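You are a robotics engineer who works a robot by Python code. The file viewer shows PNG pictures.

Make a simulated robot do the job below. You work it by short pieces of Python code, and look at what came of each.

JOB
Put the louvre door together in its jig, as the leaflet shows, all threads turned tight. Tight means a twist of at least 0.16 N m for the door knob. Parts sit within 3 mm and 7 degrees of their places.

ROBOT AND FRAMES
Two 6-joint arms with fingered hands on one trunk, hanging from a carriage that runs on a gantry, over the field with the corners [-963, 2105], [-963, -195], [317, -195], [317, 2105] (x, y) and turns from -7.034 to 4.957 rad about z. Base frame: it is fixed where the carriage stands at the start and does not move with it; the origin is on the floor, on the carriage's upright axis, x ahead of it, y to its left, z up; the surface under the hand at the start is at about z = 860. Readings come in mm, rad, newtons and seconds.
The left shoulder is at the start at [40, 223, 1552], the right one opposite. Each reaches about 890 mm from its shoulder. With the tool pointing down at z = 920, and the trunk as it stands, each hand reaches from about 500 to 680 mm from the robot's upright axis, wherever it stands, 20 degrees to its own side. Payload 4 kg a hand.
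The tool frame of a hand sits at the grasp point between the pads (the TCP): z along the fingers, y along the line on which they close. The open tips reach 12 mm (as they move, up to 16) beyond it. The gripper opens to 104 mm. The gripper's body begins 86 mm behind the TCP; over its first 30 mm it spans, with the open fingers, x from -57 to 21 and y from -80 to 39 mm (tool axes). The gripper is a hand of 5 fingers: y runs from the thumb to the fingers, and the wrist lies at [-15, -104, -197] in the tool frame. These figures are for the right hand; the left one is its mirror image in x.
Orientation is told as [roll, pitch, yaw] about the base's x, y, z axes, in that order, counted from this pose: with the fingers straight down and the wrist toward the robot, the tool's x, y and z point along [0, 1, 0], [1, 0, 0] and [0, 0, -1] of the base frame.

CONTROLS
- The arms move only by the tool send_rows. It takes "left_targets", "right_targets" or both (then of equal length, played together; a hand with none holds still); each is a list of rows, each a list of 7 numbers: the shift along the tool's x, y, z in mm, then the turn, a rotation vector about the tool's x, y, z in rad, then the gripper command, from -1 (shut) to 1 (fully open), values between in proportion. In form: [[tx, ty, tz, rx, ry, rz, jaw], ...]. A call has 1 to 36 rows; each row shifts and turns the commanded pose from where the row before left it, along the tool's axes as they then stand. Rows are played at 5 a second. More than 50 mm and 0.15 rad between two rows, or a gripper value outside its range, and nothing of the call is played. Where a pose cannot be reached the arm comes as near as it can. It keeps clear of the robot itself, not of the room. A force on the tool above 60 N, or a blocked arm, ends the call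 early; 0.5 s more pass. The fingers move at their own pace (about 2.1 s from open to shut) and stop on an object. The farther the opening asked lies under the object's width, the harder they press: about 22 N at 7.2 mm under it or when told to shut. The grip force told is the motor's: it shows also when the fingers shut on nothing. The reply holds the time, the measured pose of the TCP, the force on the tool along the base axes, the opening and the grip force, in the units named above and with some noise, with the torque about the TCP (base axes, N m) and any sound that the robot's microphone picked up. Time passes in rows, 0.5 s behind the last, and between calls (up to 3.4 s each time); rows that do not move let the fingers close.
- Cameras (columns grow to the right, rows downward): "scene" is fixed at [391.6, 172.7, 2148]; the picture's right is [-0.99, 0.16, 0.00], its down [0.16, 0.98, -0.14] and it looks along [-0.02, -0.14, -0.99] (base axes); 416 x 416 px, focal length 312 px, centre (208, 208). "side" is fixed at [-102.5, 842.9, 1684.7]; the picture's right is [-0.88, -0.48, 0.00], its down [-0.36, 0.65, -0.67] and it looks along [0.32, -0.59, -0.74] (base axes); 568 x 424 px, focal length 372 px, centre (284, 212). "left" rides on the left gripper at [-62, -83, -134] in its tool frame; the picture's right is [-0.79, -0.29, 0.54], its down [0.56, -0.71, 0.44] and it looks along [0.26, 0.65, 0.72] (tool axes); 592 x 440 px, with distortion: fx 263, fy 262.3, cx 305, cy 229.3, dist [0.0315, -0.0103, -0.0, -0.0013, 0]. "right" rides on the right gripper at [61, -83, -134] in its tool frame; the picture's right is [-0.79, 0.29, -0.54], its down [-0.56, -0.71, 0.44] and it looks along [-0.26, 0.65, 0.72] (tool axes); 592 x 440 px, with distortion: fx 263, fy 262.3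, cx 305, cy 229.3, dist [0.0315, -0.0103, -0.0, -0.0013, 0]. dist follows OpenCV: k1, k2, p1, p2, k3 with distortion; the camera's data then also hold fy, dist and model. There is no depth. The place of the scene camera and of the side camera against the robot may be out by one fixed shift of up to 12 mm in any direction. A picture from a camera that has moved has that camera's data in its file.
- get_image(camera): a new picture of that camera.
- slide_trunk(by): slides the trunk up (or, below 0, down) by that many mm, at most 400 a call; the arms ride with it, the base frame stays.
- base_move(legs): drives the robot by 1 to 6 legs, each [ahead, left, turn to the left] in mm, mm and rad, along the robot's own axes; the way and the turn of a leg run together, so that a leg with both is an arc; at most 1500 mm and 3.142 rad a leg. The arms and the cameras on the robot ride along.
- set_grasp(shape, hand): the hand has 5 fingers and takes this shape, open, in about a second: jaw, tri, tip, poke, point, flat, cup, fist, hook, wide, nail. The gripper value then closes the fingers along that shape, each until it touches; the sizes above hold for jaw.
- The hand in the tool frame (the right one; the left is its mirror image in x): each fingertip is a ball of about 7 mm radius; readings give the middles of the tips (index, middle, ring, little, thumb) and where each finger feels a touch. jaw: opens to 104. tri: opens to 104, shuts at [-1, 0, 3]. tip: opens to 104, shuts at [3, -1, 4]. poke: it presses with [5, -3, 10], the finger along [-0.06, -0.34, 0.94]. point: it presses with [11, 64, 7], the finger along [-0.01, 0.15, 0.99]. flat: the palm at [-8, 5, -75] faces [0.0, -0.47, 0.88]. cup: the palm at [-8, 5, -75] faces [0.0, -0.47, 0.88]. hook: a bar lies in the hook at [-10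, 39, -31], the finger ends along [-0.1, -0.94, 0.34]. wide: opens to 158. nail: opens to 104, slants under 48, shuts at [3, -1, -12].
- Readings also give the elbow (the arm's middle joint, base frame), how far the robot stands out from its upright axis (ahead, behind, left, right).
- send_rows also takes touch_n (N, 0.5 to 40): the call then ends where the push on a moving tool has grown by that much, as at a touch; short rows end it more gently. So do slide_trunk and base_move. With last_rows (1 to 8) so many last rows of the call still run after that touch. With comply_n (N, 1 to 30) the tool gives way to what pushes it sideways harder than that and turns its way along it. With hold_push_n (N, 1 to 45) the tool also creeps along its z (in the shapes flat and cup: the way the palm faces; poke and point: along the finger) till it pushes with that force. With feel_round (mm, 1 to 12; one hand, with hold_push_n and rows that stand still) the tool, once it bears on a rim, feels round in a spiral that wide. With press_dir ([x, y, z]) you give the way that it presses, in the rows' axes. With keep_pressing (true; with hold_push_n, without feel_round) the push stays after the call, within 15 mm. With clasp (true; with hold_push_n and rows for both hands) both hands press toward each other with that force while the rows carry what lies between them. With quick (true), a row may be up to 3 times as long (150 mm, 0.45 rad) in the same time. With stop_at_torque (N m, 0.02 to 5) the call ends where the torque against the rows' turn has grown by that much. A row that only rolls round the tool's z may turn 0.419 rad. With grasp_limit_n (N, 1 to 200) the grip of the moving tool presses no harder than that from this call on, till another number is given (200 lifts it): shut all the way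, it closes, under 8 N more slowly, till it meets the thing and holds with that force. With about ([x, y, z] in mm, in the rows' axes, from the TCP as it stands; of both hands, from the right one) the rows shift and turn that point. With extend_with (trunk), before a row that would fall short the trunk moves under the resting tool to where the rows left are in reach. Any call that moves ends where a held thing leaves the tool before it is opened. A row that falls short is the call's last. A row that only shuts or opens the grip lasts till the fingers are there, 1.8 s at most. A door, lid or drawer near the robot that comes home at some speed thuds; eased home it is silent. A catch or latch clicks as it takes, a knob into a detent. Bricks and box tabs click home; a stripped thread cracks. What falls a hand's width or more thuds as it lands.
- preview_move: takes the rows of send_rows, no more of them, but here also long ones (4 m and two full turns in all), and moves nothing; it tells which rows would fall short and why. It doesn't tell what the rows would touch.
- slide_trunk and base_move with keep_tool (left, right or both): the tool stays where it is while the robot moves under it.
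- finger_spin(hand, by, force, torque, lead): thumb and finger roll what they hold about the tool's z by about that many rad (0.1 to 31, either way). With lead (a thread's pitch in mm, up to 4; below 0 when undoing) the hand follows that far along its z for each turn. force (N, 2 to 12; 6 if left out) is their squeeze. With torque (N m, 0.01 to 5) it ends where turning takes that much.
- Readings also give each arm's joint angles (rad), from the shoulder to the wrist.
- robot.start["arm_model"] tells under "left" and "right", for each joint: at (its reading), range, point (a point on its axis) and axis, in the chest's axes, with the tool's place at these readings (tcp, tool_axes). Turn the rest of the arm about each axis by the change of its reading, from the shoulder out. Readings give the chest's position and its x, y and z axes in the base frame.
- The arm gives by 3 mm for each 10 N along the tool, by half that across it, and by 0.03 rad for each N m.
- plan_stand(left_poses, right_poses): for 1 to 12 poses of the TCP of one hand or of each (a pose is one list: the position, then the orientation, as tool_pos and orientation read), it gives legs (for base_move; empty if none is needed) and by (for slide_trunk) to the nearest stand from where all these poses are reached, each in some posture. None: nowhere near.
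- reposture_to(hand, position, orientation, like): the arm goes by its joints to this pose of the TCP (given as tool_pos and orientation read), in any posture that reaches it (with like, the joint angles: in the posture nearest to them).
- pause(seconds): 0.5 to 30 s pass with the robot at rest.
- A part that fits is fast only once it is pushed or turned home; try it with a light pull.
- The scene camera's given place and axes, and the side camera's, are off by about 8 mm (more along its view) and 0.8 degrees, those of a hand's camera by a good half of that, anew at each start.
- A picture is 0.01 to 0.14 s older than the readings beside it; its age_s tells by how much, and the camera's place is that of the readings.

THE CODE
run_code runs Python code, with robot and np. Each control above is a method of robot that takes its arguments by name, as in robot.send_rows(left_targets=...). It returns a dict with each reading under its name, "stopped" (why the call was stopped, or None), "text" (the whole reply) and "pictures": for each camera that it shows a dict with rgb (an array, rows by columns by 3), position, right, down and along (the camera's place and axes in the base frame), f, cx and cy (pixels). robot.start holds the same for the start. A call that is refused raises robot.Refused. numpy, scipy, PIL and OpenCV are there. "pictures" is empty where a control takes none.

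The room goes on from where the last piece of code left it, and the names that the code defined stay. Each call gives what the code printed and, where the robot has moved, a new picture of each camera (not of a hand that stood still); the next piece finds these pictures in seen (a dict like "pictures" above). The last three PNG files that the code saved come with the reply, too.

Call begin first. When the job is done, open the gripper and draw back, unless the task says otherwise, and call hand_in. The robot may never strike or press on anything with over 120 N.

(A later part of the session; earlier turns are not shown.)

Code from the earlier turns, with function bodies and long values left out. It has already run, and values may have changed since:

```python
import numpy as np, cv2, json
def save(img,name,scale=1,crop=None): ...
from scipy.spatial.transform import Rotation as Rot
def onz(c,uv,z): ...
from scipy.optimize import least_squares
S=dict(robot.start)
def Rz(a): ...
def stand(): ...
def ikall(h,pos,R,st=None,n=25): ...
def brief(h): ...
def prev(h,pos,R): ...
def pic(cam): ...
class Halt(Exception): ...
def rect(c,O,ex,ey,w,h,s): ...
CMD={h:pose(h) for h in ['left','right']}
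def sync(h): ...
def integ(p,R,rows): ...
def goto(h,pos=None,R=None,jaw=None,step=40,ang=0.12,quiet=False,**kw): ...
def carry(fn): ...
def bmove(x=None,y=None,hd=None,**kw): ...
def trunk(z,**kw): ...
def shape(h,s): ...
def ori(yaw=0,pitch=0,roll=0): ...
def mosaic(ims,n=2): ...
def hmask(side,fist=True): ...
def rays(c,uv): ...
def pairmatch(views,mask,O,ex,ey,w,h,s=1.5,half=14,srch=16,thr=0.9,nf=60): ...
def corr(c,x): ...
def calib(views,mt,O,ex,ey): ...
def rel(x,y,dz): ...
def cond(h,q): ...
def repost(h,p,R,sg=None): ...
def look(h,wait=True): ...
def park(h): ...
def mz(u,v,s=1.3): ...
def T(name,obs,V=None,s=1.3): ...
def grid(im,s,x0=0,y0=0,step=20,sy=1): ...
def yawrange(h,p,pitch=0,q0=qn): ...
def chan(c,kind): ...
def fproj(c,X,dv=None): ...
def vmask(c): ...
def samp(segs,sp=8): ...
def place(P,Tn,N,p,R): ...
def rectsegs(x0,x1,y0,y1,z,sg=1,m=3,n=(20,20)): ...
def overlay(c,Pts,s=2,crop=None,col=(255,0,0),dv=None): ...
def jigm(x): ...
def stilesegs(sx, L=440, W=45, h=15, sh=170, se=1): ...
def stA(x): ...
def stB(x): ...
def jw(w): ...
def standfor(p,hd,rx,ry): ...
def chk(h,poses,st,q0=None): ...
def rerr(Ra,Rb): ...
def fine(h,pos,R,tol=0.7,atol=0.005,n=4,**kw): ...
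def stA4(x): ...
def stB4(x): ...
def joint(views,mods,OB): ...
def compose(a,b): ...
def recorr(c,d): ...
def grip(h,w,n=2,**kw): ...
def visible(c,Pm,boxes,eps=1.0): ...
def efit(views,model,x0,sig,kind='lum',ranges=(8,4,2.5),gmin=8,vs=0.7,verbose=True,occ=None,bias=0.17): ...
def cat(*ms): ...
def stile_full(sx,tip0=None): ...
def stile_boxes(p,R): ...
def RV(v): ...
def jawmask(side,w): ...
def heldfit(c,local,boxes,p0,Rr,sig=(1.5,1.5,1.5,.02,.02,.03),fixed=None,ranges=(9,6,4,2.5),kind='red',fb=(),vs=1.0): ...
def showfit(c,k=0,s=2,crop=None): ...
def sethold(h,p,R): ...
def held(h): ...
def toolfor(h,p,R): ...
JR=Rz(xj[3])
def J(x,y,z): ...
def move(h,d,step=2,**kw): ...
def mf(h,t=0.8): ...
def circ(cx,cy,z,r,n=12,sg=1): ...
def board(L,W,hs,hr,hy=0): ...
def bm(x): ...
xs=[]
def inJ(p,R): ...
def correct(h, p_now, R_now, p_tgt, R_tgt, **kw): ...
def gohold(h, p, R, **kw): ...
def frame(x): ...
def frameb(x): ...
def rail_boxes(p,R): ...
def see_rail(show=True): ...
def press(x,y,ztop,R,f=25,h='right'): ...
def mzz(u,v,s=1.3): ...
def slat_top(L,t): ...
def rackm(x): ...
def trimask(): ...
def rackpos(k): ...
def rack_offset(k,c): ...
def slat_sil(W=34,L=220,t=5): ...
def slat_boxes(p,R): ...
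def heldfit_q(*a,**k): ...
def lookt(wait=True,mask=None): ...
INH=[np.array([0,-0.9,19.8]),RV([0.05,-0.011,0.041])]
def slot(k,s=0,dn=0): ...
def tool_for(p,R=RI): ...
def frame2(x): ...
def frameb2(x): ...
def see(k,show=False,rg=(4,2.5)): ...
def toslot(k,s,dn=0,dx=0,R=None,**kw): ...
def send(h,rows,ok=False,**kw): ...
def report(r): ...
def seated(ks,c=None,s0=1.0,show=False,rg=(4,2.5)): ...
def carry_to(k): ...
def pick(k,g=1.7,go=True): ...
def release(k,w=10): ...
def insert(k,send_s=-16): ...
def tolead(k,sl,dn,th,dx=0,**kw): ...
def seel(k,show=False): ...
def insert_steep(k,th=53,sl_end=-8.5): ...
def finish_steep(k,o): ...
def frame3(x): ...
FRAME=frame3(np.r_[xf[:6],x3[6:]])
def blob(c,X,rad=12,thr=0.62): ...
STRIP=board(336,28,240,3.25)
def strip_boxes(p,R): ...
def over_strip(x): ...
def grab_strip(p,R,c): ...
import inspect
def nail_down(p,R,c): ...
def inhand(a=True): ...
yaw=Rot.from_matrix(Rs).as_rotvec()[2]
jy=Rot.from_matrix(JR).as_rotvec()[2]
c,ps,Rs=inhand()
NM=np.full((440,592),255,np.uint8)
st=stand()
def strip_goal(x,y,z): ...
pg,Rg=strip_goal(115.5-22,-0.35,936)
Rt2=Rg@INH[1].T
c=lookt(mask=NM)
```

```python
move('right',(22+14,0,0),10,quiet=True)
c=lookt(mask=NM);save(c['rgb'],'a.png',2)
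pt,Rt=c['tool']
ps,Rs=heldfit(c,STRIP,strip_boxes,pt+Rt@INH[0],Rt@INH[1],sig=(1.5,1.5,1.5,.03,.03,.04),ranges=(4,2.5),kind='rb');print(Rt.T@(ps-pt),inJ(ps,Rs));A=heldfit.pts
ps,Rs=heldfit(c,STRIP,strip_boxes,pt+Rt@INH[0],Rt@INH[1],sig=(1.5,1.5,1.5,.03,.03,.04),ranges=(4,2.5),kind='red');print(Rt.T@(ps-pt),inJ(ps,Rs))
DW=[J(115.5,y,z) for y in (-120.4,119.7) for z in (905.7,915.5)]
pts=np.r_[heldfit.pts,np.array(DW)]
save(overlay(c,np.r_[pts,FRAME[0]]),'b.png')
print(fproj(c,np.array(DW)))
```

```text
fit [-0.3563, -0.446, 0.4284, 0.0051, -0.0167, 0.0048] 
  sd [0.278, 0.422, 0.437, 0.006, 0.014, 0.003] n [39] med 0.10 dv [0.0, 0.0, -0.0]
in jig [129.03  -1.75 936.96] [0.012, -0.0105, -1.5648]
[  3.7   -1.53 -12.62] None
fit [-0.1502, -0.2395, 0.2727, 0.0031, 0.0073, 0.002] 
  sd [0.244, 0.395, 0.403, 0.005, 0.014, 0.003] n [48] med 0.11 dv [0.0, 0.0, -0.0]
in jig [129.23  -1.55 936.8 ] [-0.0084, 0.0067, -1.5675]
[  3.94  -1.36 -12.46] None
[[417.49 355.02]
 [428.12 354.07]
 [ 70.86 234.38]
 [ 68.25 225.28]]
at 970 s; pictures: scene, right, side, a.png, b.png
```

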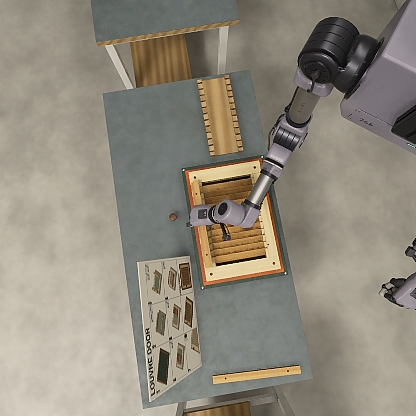

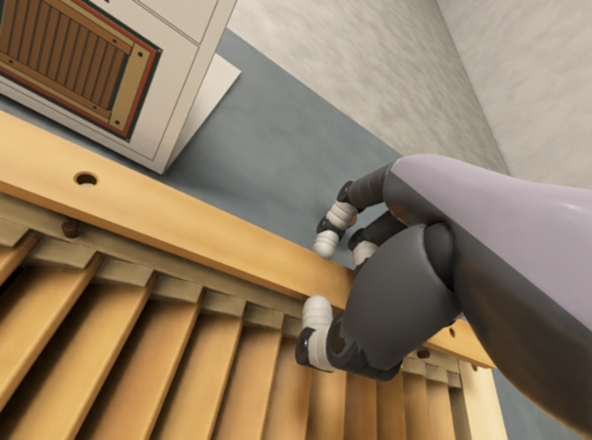

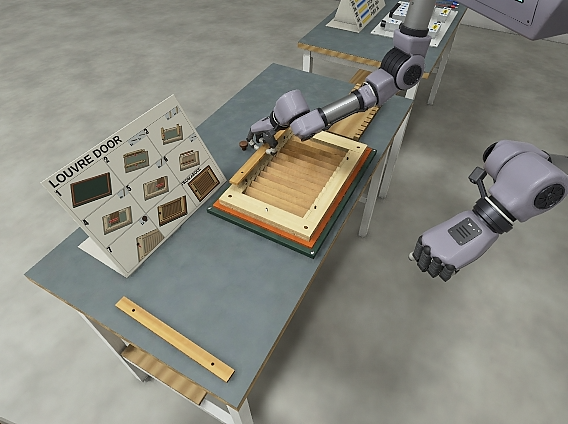

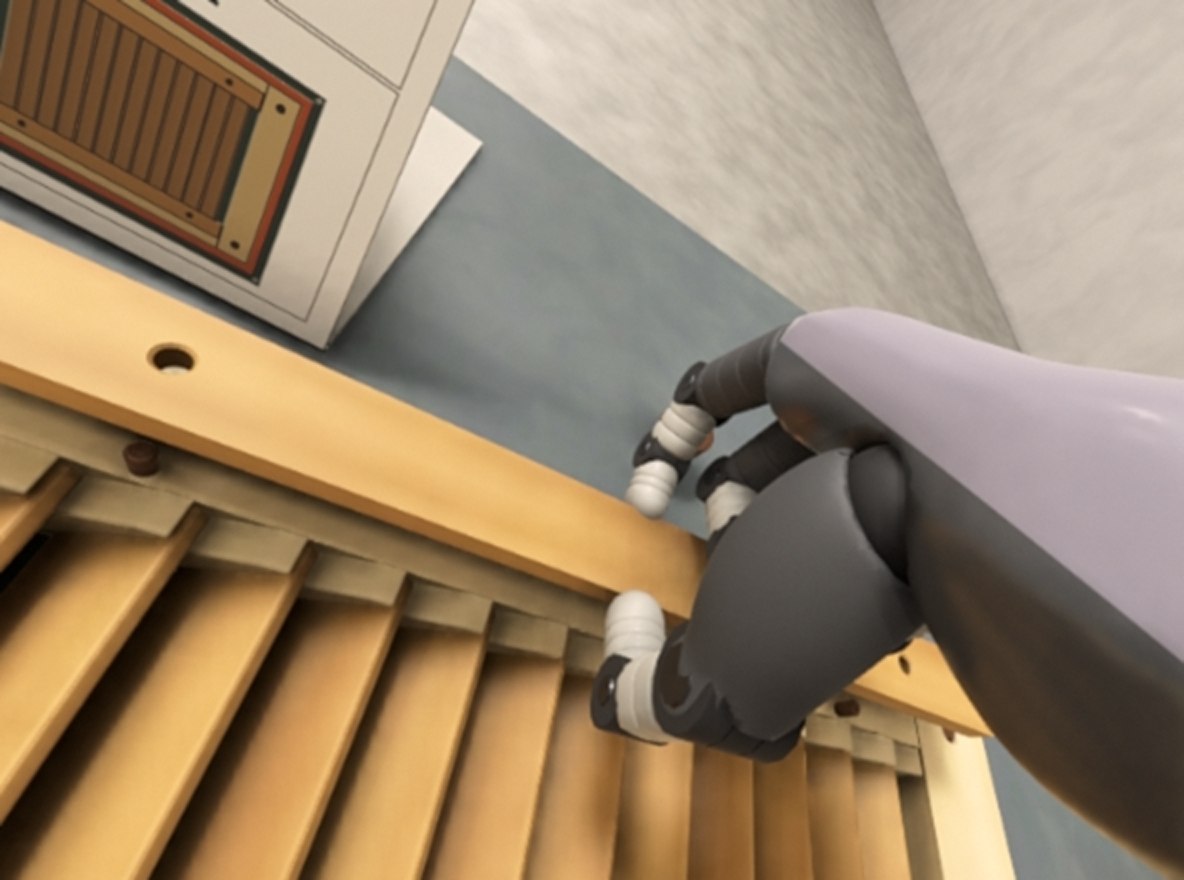

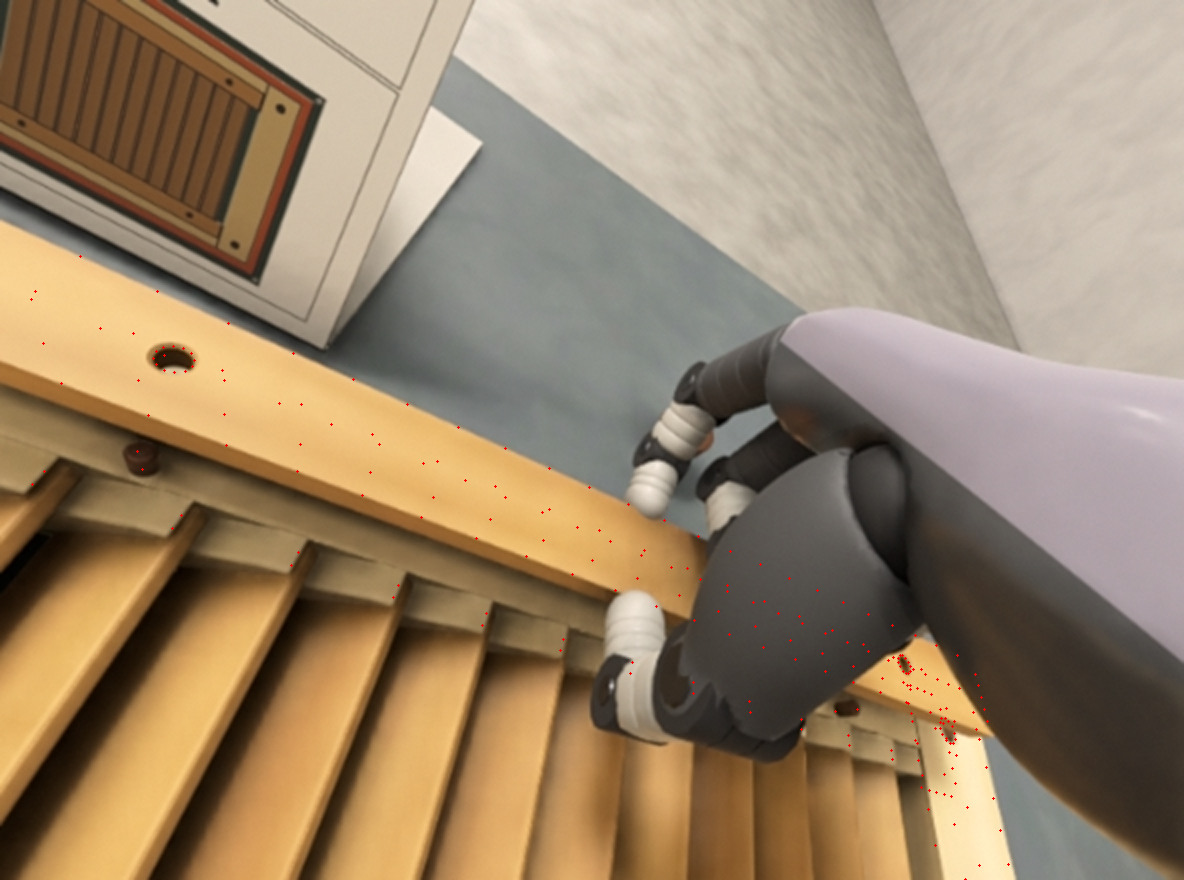

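```python
def dark(c,X,rad=13,f=0.5):
    u,v=fproj(c,np.array(X)[None])[0];u0,v0=int(round(u)),int(round(v))
    a=np.asarray(c['rgb']).astype(float)[v0-rad:v0+rad+1,u0-rad:u0+rad+1,1]
    A=cv2.resize(a,None,fx=6,fy=6,interpolation=cv2.INTER_CUBIC)
    k=len(A)//2;core=np.median(A[k-12:k+12,k-12:k+12]);bg=np.percentile(A,55)
    m=(A<core+f*(bg-core)).astype(np.uint8);m=cv2.morphologyEx(m,cv2.MORPH_OPEN,cv2.getStructuringElement(cv2.MORPH_ELLIPSE,(25,25)))
    n,lab,st,ce=cv2.connectedComponentsWithStats(m);i=1+np.argmin(np.linalg.norm(ce[1:]-k,axis=1))
    vis=cv2.resize(np.asarray(c['rgb'])[v0-rad:v0+rad+1,u0-rad:u0+rad+1],None,fx=6,fy=6,interpolation=cv2.INTER_CUBIC).copy()
    cv2.drawContours(vis,cv2.findContours((lab==i).astype(np.uint8),cv2.RETR_EXTERNAL,cv2.CHAIN_APPROX_NONE)[0],-1,(0,255,0),1)
    dark.vis.append(vis)
    return (ce[i]+0.5)/6-0.5+[u0-rad,v0-rad]
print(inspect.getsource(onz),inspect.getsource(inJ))
def strip_meas(c,xj,zd=910.6):
    pt,Rt=c['tool'];dark.vis=[]
    ps,Rs=heldfit_q(c,STRIP,strip_boxes,pt+Rt@INH[0],Rt@INH[1],sig=(1.5,1.5,1.5,.03,.03,.04),ranges=(4,2.5),kind='red')
    INH[0]=Rt.T@(ps-pt);INH[1]=Rt.T@Rs
    uv=[dark(c,J(xj,y,zd)) for y in(-120,120)]
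    o=c['position'];D=[]
    for q in uv:
        x=least_squares(lambda x:fproj(c,np.r_[x,zd][None])[0]-q,J(xj,0,0)[:2]).x;D.append(np.r_[x,zd])
    D=np.array(D);L=np.linalg.norm(D[1]-D[0]);D2=o+(D-o)*240/L
    H=np.array([ps+Rs@[s*120,0,0] for s in(1,-1)])
    if H[0,1]>H[1,1]: H=H[::-1]
    print('dowels',D.round(2).tolist(),'L',L,'\nscaled',D2.round(2).tolist(),'\nholes',H.round(2).tolist())
    save(np.hstack(dark.vis),'c.png',2)
    return D,D2,H,ps,Rs
D,D2,H,ps,Rs=strip_meas(c,115.5)
```

```text
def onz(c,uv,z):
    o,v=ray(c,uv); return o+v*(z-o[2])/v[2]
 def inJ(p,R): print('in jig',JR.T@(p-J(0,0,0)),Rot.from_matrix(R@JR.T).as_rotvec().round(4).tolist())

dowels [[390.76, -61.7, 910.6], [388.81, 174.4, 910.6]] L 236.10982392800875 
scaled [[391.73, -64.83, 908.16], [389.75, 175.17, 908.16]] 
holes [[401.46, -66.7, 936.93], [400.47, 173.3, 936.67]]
at 970 s; pictures: c.png
```

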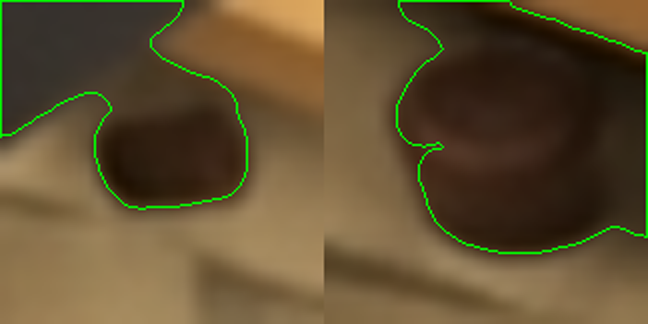

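```python
def dark(c,X,rad=13,f=0.5):
    u,v=fproj(c,np.array(X)[None])[0];u0,v0=int(round(u)),int(round(v))
    vis=cv2.resize(np.asarray(c['rgb'])[v0-rad:v0+rad+1,u0-rad:u0+rad+1],None,fx=6,fy=6,interpolation=cv2.INTER_CUBIC).copy();a=vis.astype(float)
    A=1.42*a[...,1]-a[...,0]+0.25*a[...,1]
    k=len(A)//2;core=np.median(A[k-12:k+12,k-12:k+12])
    q=a[...,0]/(a[...,1]+1);bg=np.median(q[-20:]);qc=np.median(q[k-12:k+12,k-12:k+12])
    m=((q>bg+0.3*(qc-bg))&(a[...,1]<0.72*np.median(a[-30:,:,1]))).astype(np.uint8);m=cv2.morphologyEx(m,cv2.MORPH_OPEN,cv2.getStructuringElement(cv2.MORPH_ELLIPSE,(33,33)))
    n,lab,st,ce=cv2.connectedComponentsWithStats(m);i=1+np.argmin(np.linalg.norm(ce[1:]-k,axis=1))
    cv2.drawContours(vis,cv2.findContours((lab==i).astype(np.uint8),cv2.RETR_EXTERNAL,cv2.CHAIN_APPROX_NONE)[0],-1,(0,255,0),1)
    dark.vis.append(vis);print((ce[i]+0.5)/6-0.5+[u0-rad,v0-rad],(u,v))
    return (ce[i]+0.5)/6-0.5+[u0-rad,v0-rad]
D,D2,H,ps,Rs=strip_meas(c,115.5)
```

```text
[423.09 353.56] (np.float64(422.36445345461647), np.float64(354.4258917175874))
[ 71.15 228.07] (np.float64(68.82040517354235), np.float64(229.69795993577176))
dowels [[388.19, -66.14, 910.6], [388.21, 174.54, 910.6]] L 240.68318765104473 
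scaled [[388.03, -65.59, 911.02], [388.05, 174.41, 911.02]] 
holes [[401.48, -66.8, 936.87], [400.32, 173.2, 936.95]]
at 970 s; pictures: c.png
```

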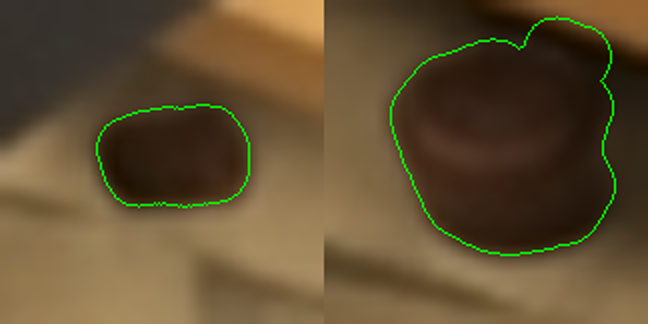

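```python
def align(Dw,H,ps,Rs,z):
    d=(Dw.mean(0)-H.mean(0));a=np.arctan2(*(Dw[1]-Dw[0])[1::-1])-np.arctan2(*(H[1]-H[0])[1::-1])
    d[2]=z-ps[2];print('d',d,'a',a)
    goto('right',CMD['right'][0]+d*[1,1,0],Rz(a)@CMD['right'][1],step=4,quiet=True);move('right',(0,0,d[2]),3)
Dw=np.array([[388.1,-65.8,0],[387.6,174.6,0]])
align(Dw,H,ps,Rs,928.5)
c=lookt(mask=NM);pt,Rt=c['tool']
ps,Rs=heldfit_q(c,STRIP,strip_boxes,pt+Rt@INH[0],Rt@INH[1],sig=(1.5,1.5,1.5,.03,.03,.04),ranges=(4,2.5),kind='red');inJ(ps,Rs)
save(c['rgb'],'b.png',2)
r=move('right',(0,0,-8),0.7,touch_n=4)
print(mf('right',0.6))
c=lookt(mask=NM);pt,Rt=c['tool']
ps,Rs=heldfit_q(c,STRIP,strip_boxes,pt+Rt@INH[0],Rt@INH[1],sig=(1.5,1.5,1.5,.03,.03,.04),ranges=(6,4,2.5),kind='red');inJ(ps,Rs)
save(overlay(c,heldfit.pts),'a.png')
```

```text
d [-13.05   1.2   -8.41] a -0.002738797698164541
right pos [387.9  51.9 916.8] ori [0.012, 0.013, -0.179] F [ 0.5 -0.3 -0.9] T [-0.01  0.02  0.03] w 22.4 g 8.5 stop: None
in jig [115.18  -1.53 931.53] [0.0521, -0.0101, -1.5567]
right pos [389.3  51.8 907.9] ori [0.011, 0.013, -0.179] F [-0.6 -1.6 -0.4] T [ 0.01  0.   -0.04] w 22.4 g 8.2 stop: None
[-0.09 -1.57 -0.12]
in jig [117.     0.66 919.56] [-0.0352, 0.0308, -1.5726]
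at 976 s; pictures: scene, right, side, b.png, a.png
```

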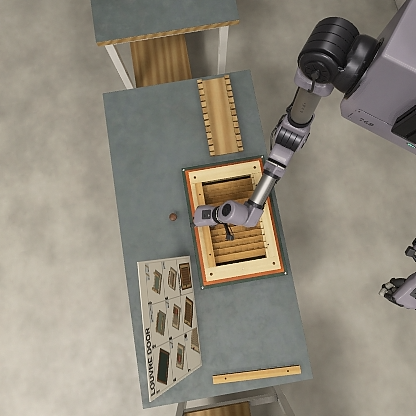

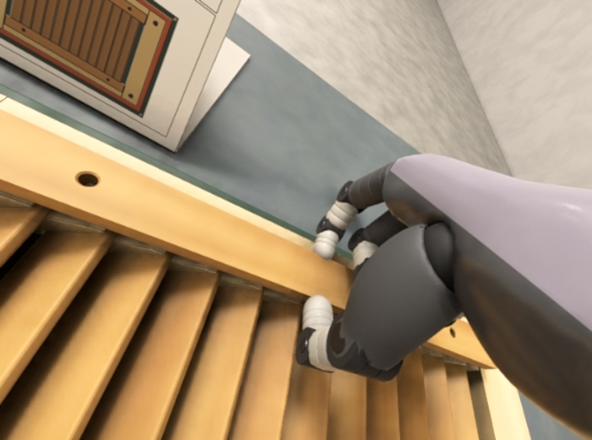

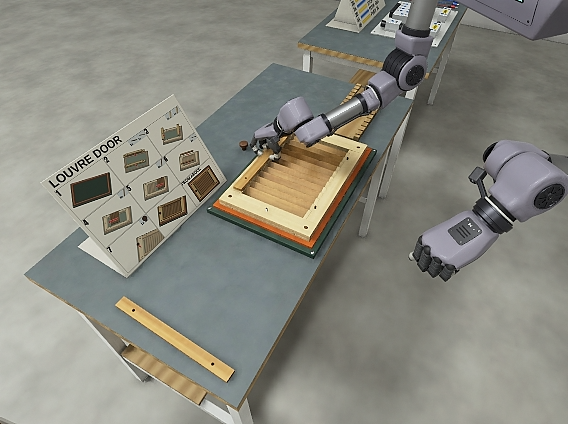

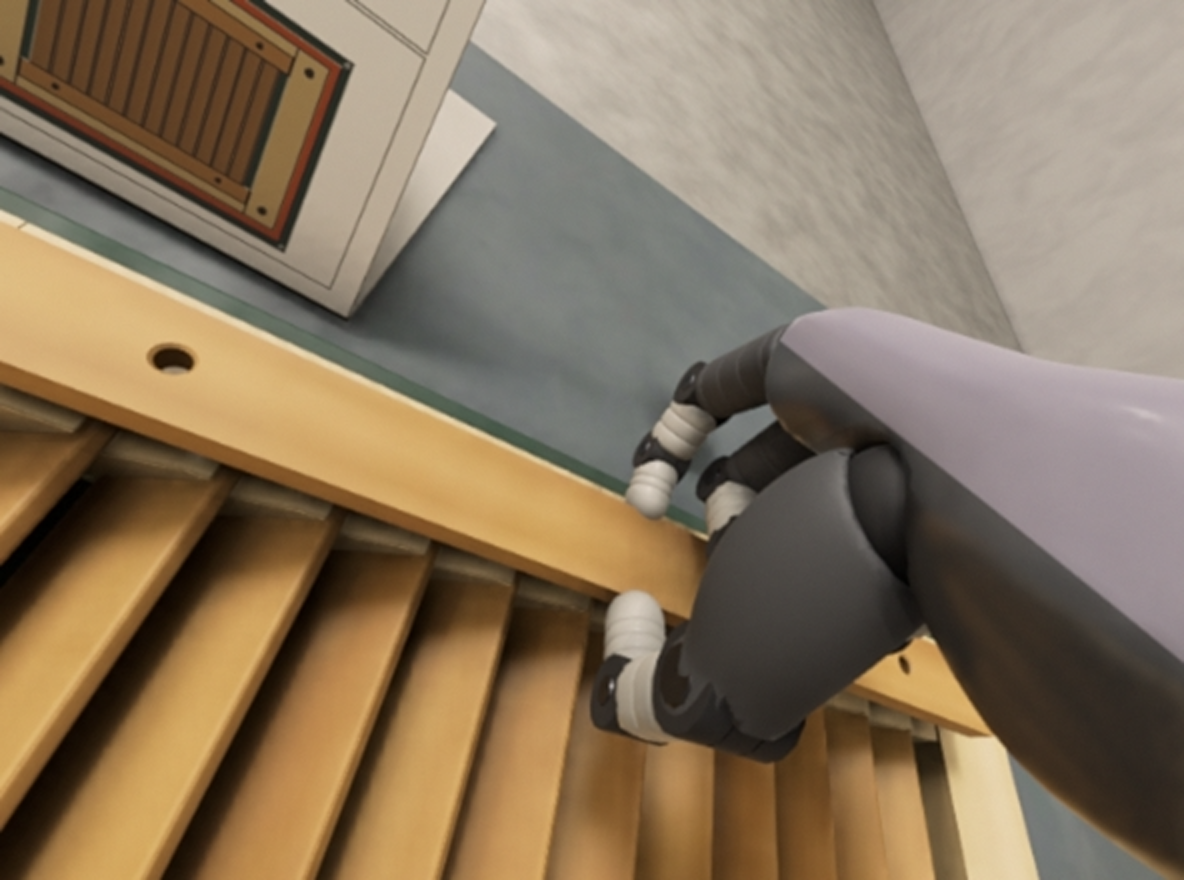

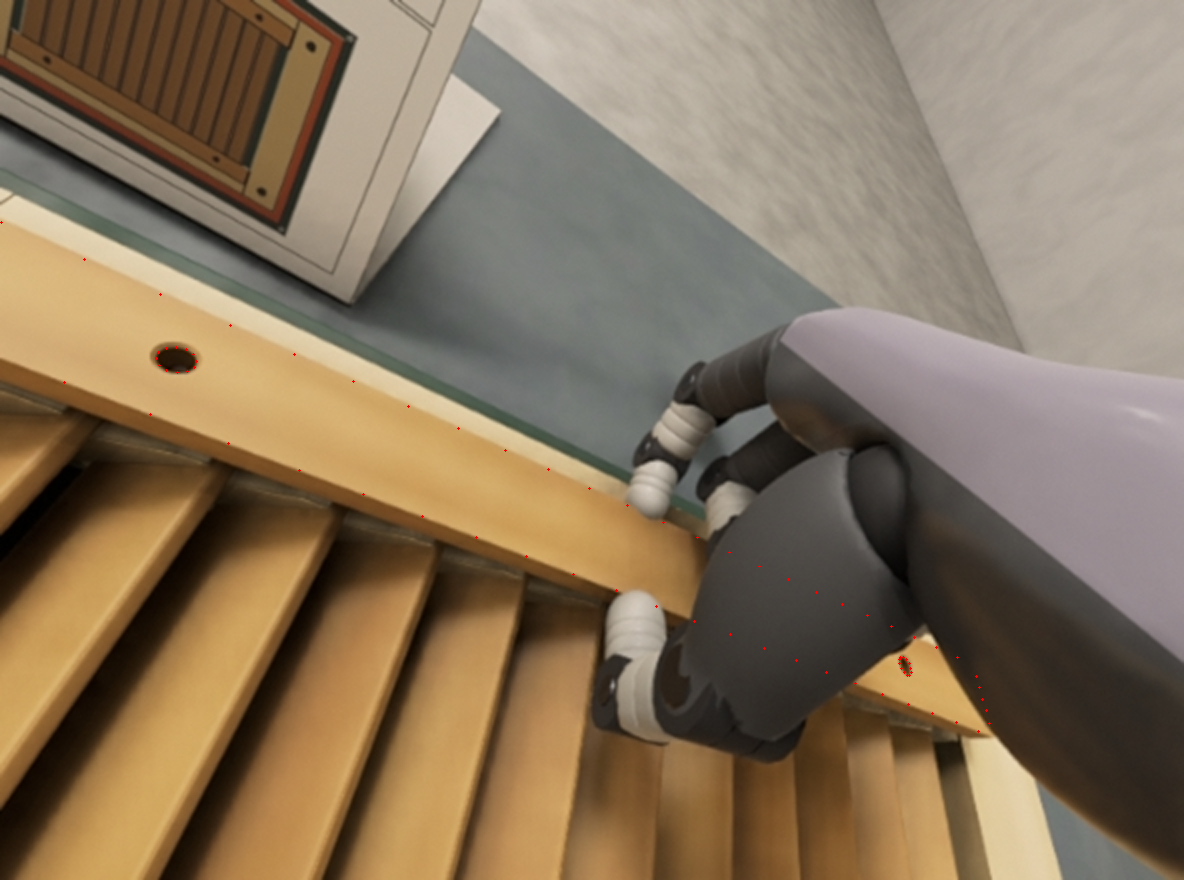

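```python
r=move('right',(0,-0.4,-6),0.7,touch_n=4)
print(mf('right',0.6))
c=lookt(mask=NM);save(c['rgb'],'b.png',2)
grip('right',38,3)
move('right',(0,0,45),10)
c=lookt(mask=jawmask('right',42));save(c['rgb'],'a.png',2)
```

```text
right pos [387.1  51.  901.9] ori [0.01, 0.014, -0.181] F [-1.5 -0.3  3.3] T [ 0.   -0.06  0.01] w 22.6 g 8.0 stop: None
[-1.03 -0.46  2.19]
right pos [389.4  51.7 902.1] ori [0.01, 0.012, -0.181] F [0.3 0.2 4. ] T [ 0.01 -0.13 -0.03] w 40.7 g 0.0 stop: None
  tips [[8.2, 26.9, -12.0], [-10.2, -3.5, -47.0], [-25.8, -7.2, -54.7], [-41.1, -9.0, -61.5], [0.3, -26.6, -13.1]] [('right_touch', [[8.4, 26.0, -5.1], None, None, None, None])]
right pos [387.8  51.4 944.7] ori [0.014, 0.016, -0.181] F [ 0.1  0.3 -0.3] T [ 0.01  0.01 -0.01] w 38.4 g 0.3 stop: None
at 984 s; pictures: scene, right, side, b.png, a.png
```

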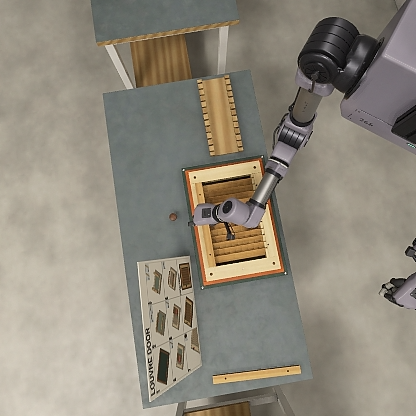

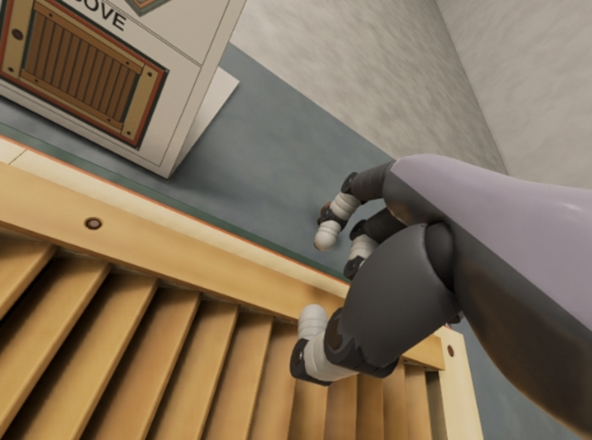

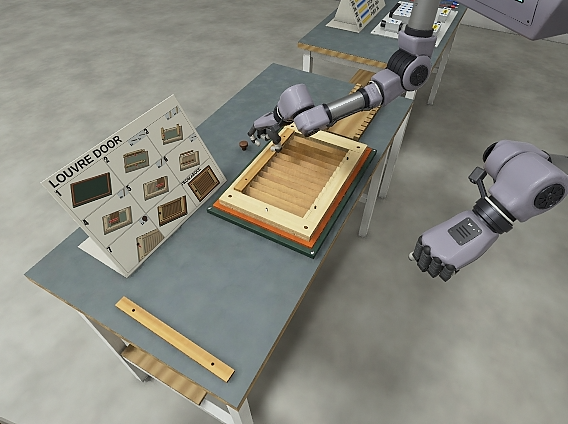

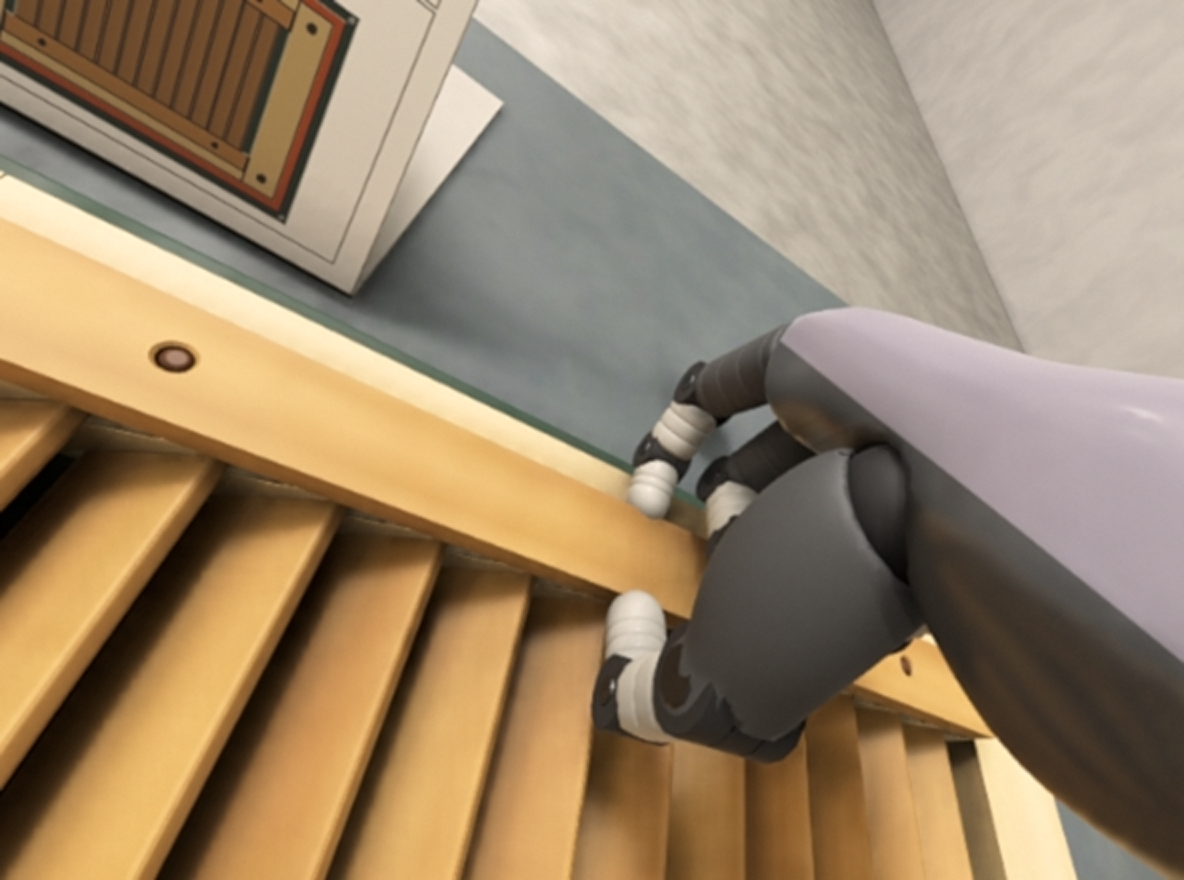

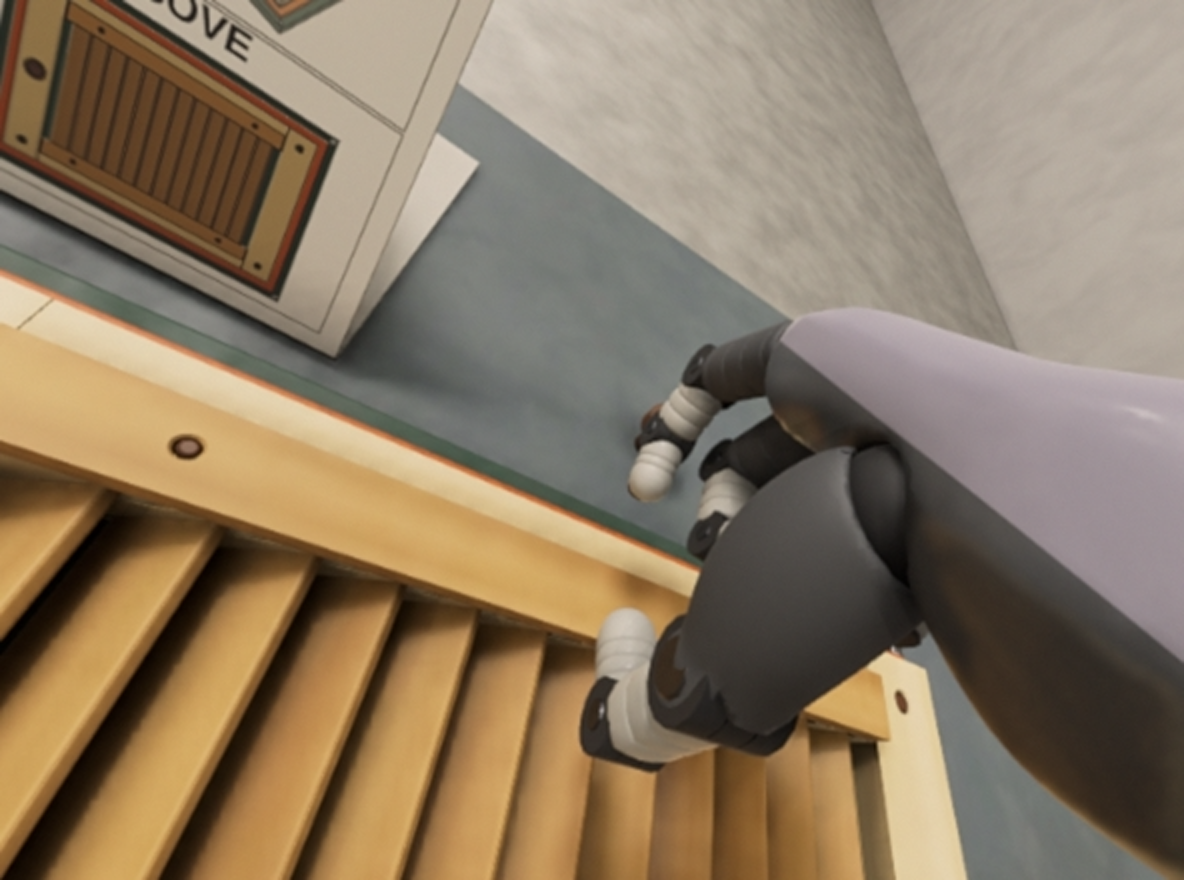

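```python
move('right',(0,0,45),20,quiet=True)
print(xs[1])
p2,R2,c=over_strip(xs[1])
grip('right',40,2)
goto('right',(p2[0],p2[1],897),ori(Rot.from_matrix(R2).as_rotvec()[2]+np.pi/2-0.17,0.0),step=8,quiet=True)
c=lookt(mask=jawmask('right',42))
p2,R2=heldfit(c,STRIP,strip_boxes,p2,R2,sig=(3,3,.5,.001,.001,.02),ranges=(7,4,2.5))
print(p2,Rot.from_matrix(R2).as_rotvec().round(4).tolist(),'tool',c['tool'][0]);save(overlay(c,heldfit.pts),'a.png')
nail_down(p2,R2,c)
c=lookt(); save(c['rgb'],'b.png',2)
```

```text
[288.2  651.45 868.89  -0.05 335.84  28.14 239.38   3.13  -0.16]
base [-208.6, 518.8, 0.89]
base [-203.3, 510.7, 0.9]
chest [-207.7, 508.8, 1510.4]
fit [1.1087, 1.6422, -0.41, 0.0001, 0.0006, -0.0007] 
  sd [0.126, 0.098, 0.133, 0.001, 0.001, 0.001] n [59] med 0.08 dv [-0.0, -0.0, 0.0]
[289.31 653.09 867.89] [0.0, 0.0006, -0.0521] tool [286.03 648.3  895.39]
right pos [286.3 649.1 894.8] ori [0.002, 0.0, 1.519] F [-0.5 -0.4 -0.3] T [ 0.02  0.01 -0.01] w 40.1 g 0.0 stop: None
  tips [[8.4, 27.9, -11.5], [-10.2, -3.5, -47.0], [-25.8, -7.2, -54.7], [-41.1, -9.0, -61.5], [1.5, -28.6, -12.7]] []
fit [-0.0703, -0.6738, 0.4535, 0.0001, 0.0003, 0.001] 
  sd [0.114, 0.113, 0.167, 0.001, 0.001, 0.001] n [46] med 0.09 dv [0.0, 0.0, -0.0]
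[289.24 652.42 868.34] [0.0001, 0.0009, -0.051] tool [286.14 649.26 895.32]
right pos [292.6 651.  863. ] ori [-0.003, -0.001, 1.351] F [-0.2  0.   0. ] T [0.01 0.04 0.02] w 40.1 g 0.1 stop: None
right pos [294.9 651.9 853.8] ori [-0.003, -0.005, 1.351] F [-1.2  0.6  2.6] T [0.   0.04 0.03] w 40.2 g 0.0 stop: None
[[7.0, 26.1, -11.9], [-10.2, -3.5, -47.0], [-25.8, -7.2, -54.7], [-41.1, -9.0, -61.5], [1.5, -28.6, -12.7]] [-0.13, -0.18, 0.3]
at 1002 s; pictures: scene, right, left, side, a.png, b.png
```

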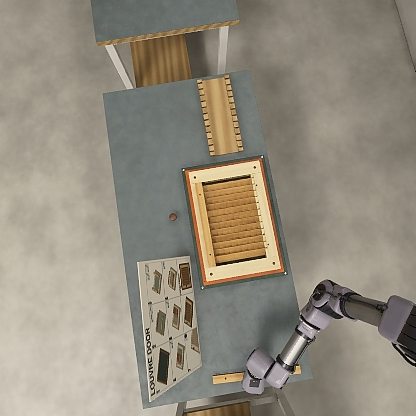

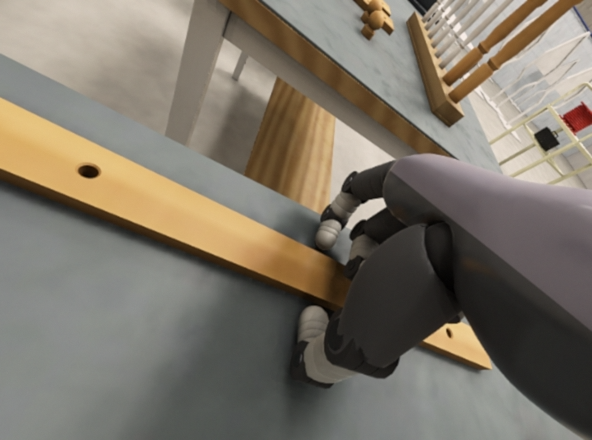

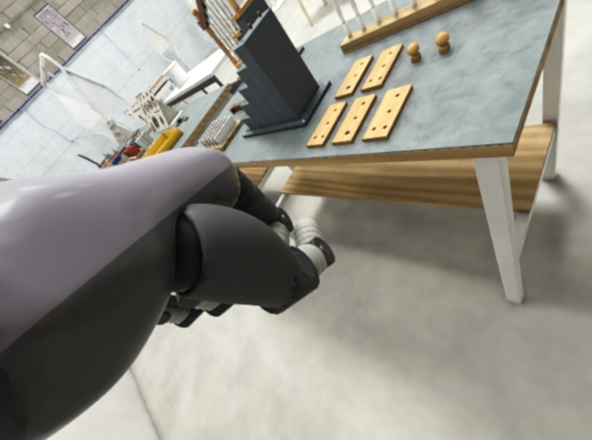

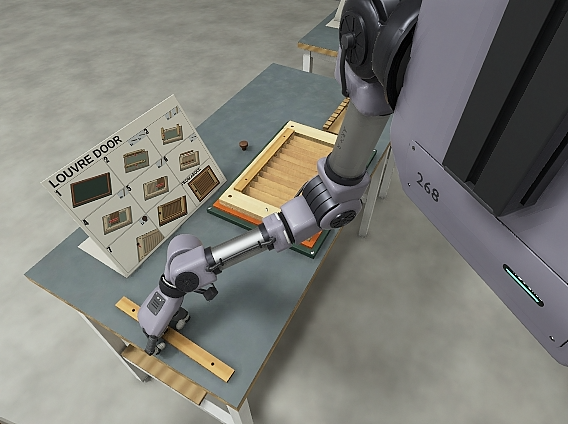

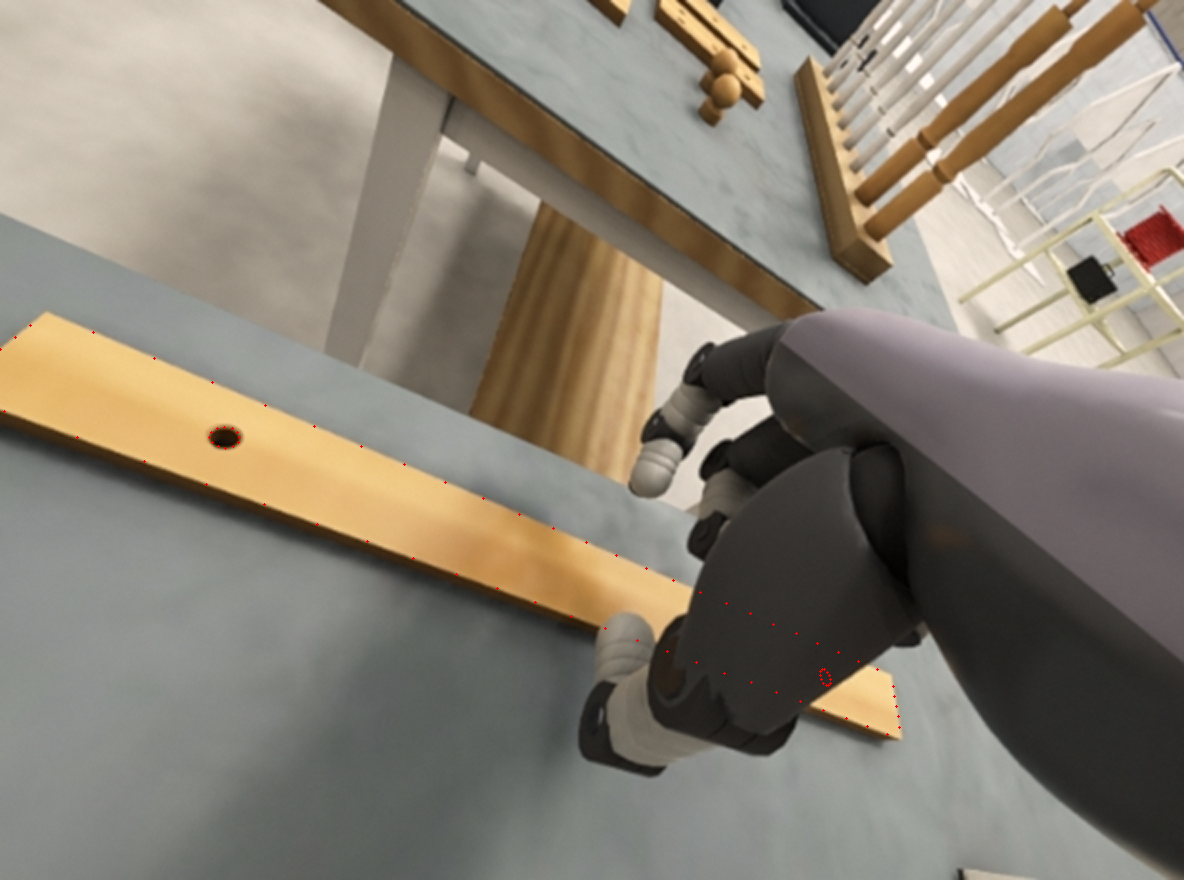

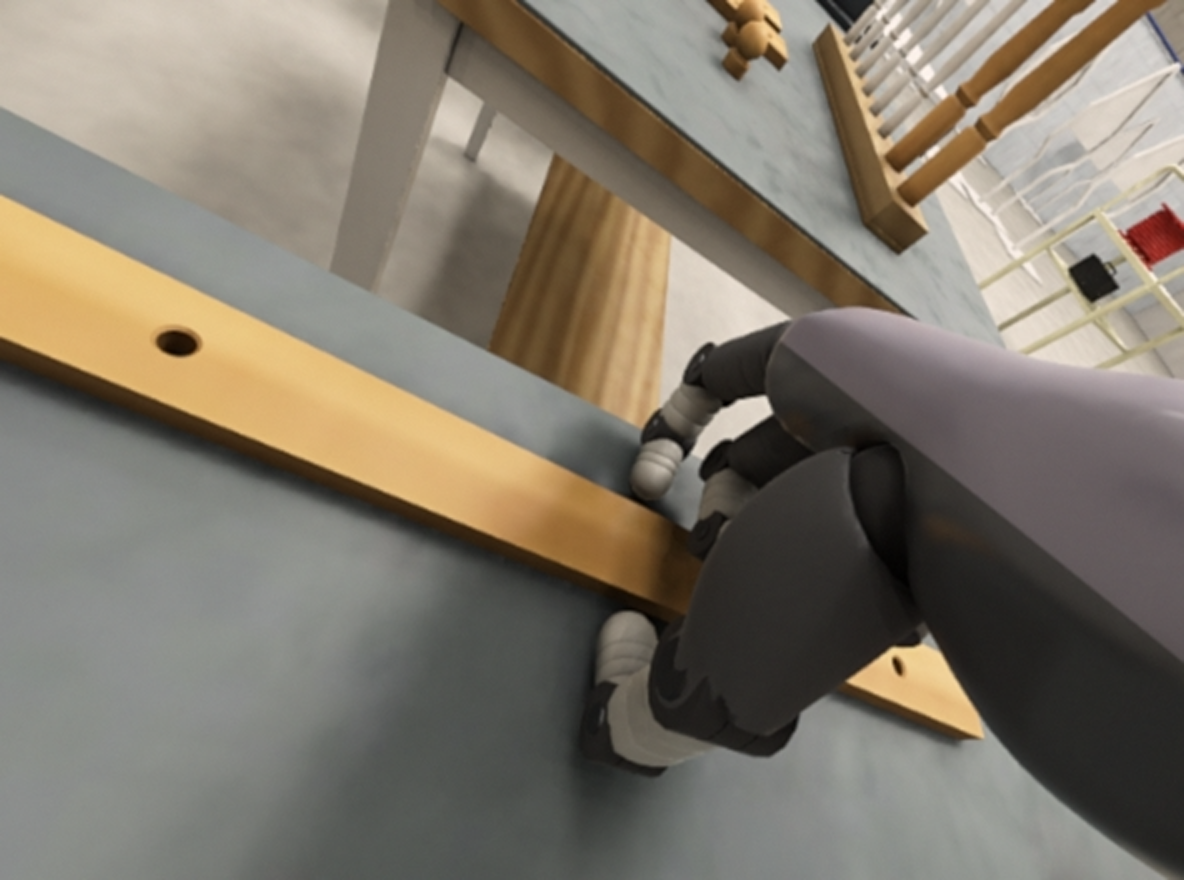

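```python
r=send('right',[[0,0,0,0,0,0,-1]]*3,hold_push_n=3,grasp_limit_n=8);brief('right');print(r['right_touch'],r['right_fingertips'])
move('right',(0,0,14),5,quiet=True)
robot.pause(seconds=1)
c=lookt(mask=NM);pt,Rt=c['tool'];print(S['right_mean force'],S['right_width'],S['right_grasp_force'],S['right_fingertips'])
ps,Rs=heldfit(c,STRIP,strip_boxes,p2+[0,0,13],R2,sig=(1.5,1.5,1.5,.08,.03,.04),ranges=(8,6,4,2.5))
INH[0]=Rt.T@(ps-pt);INH[1]=Rt.T@Rs;print(INH[0],ps,Rot.from_matrix(Rs).as_rotvec().round(3).tolist())
save(overlay(c,heldfit.pts),'a.png')
```

```text
right pos [293.7 652.  855.2] ori [-0.003, -0.003, 1.351] F [0.3 1.  1.3] T [ 0.03 -0.01  0.  ] w 27.1 g 7.8 stop: None
[[8.7, 12.5, -7.5], None, None, None, [0.6, -15.0, -13.8]] [[7.9, 17.4, -12.0], [-10.2, -3.5, -47.0], [-25.8, -7.2, -54.7], [-41.1, -9.0, -61.5], [0.1, -21.3, -13.9]]
[-0.26, 0.07, -0.63] 22.3 8.2 [[7.3, 15.9, -11.6], [-10.4, -3.4, -57.9], [-26.3, -4.5, -64.9], [-43.1, -7.3, -69.6], [0.1, -21.3, -12.1]]
fit [0.4949, -1.886, -1.8997, -0.0102, -0.0088, 0.0191] 
  sd [0.406, 0.281, 0.43, 0.014, 0.006, 0.003] n [48] med 0.12 dv [-0.0, 0.0, 0.0]
[  4.64  -1.37 -12.74] [289.73 650.53 879.44] [-0.01, -0.008, -0.032]
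at 1006 s; pictures: scene, right, side, a.png
```

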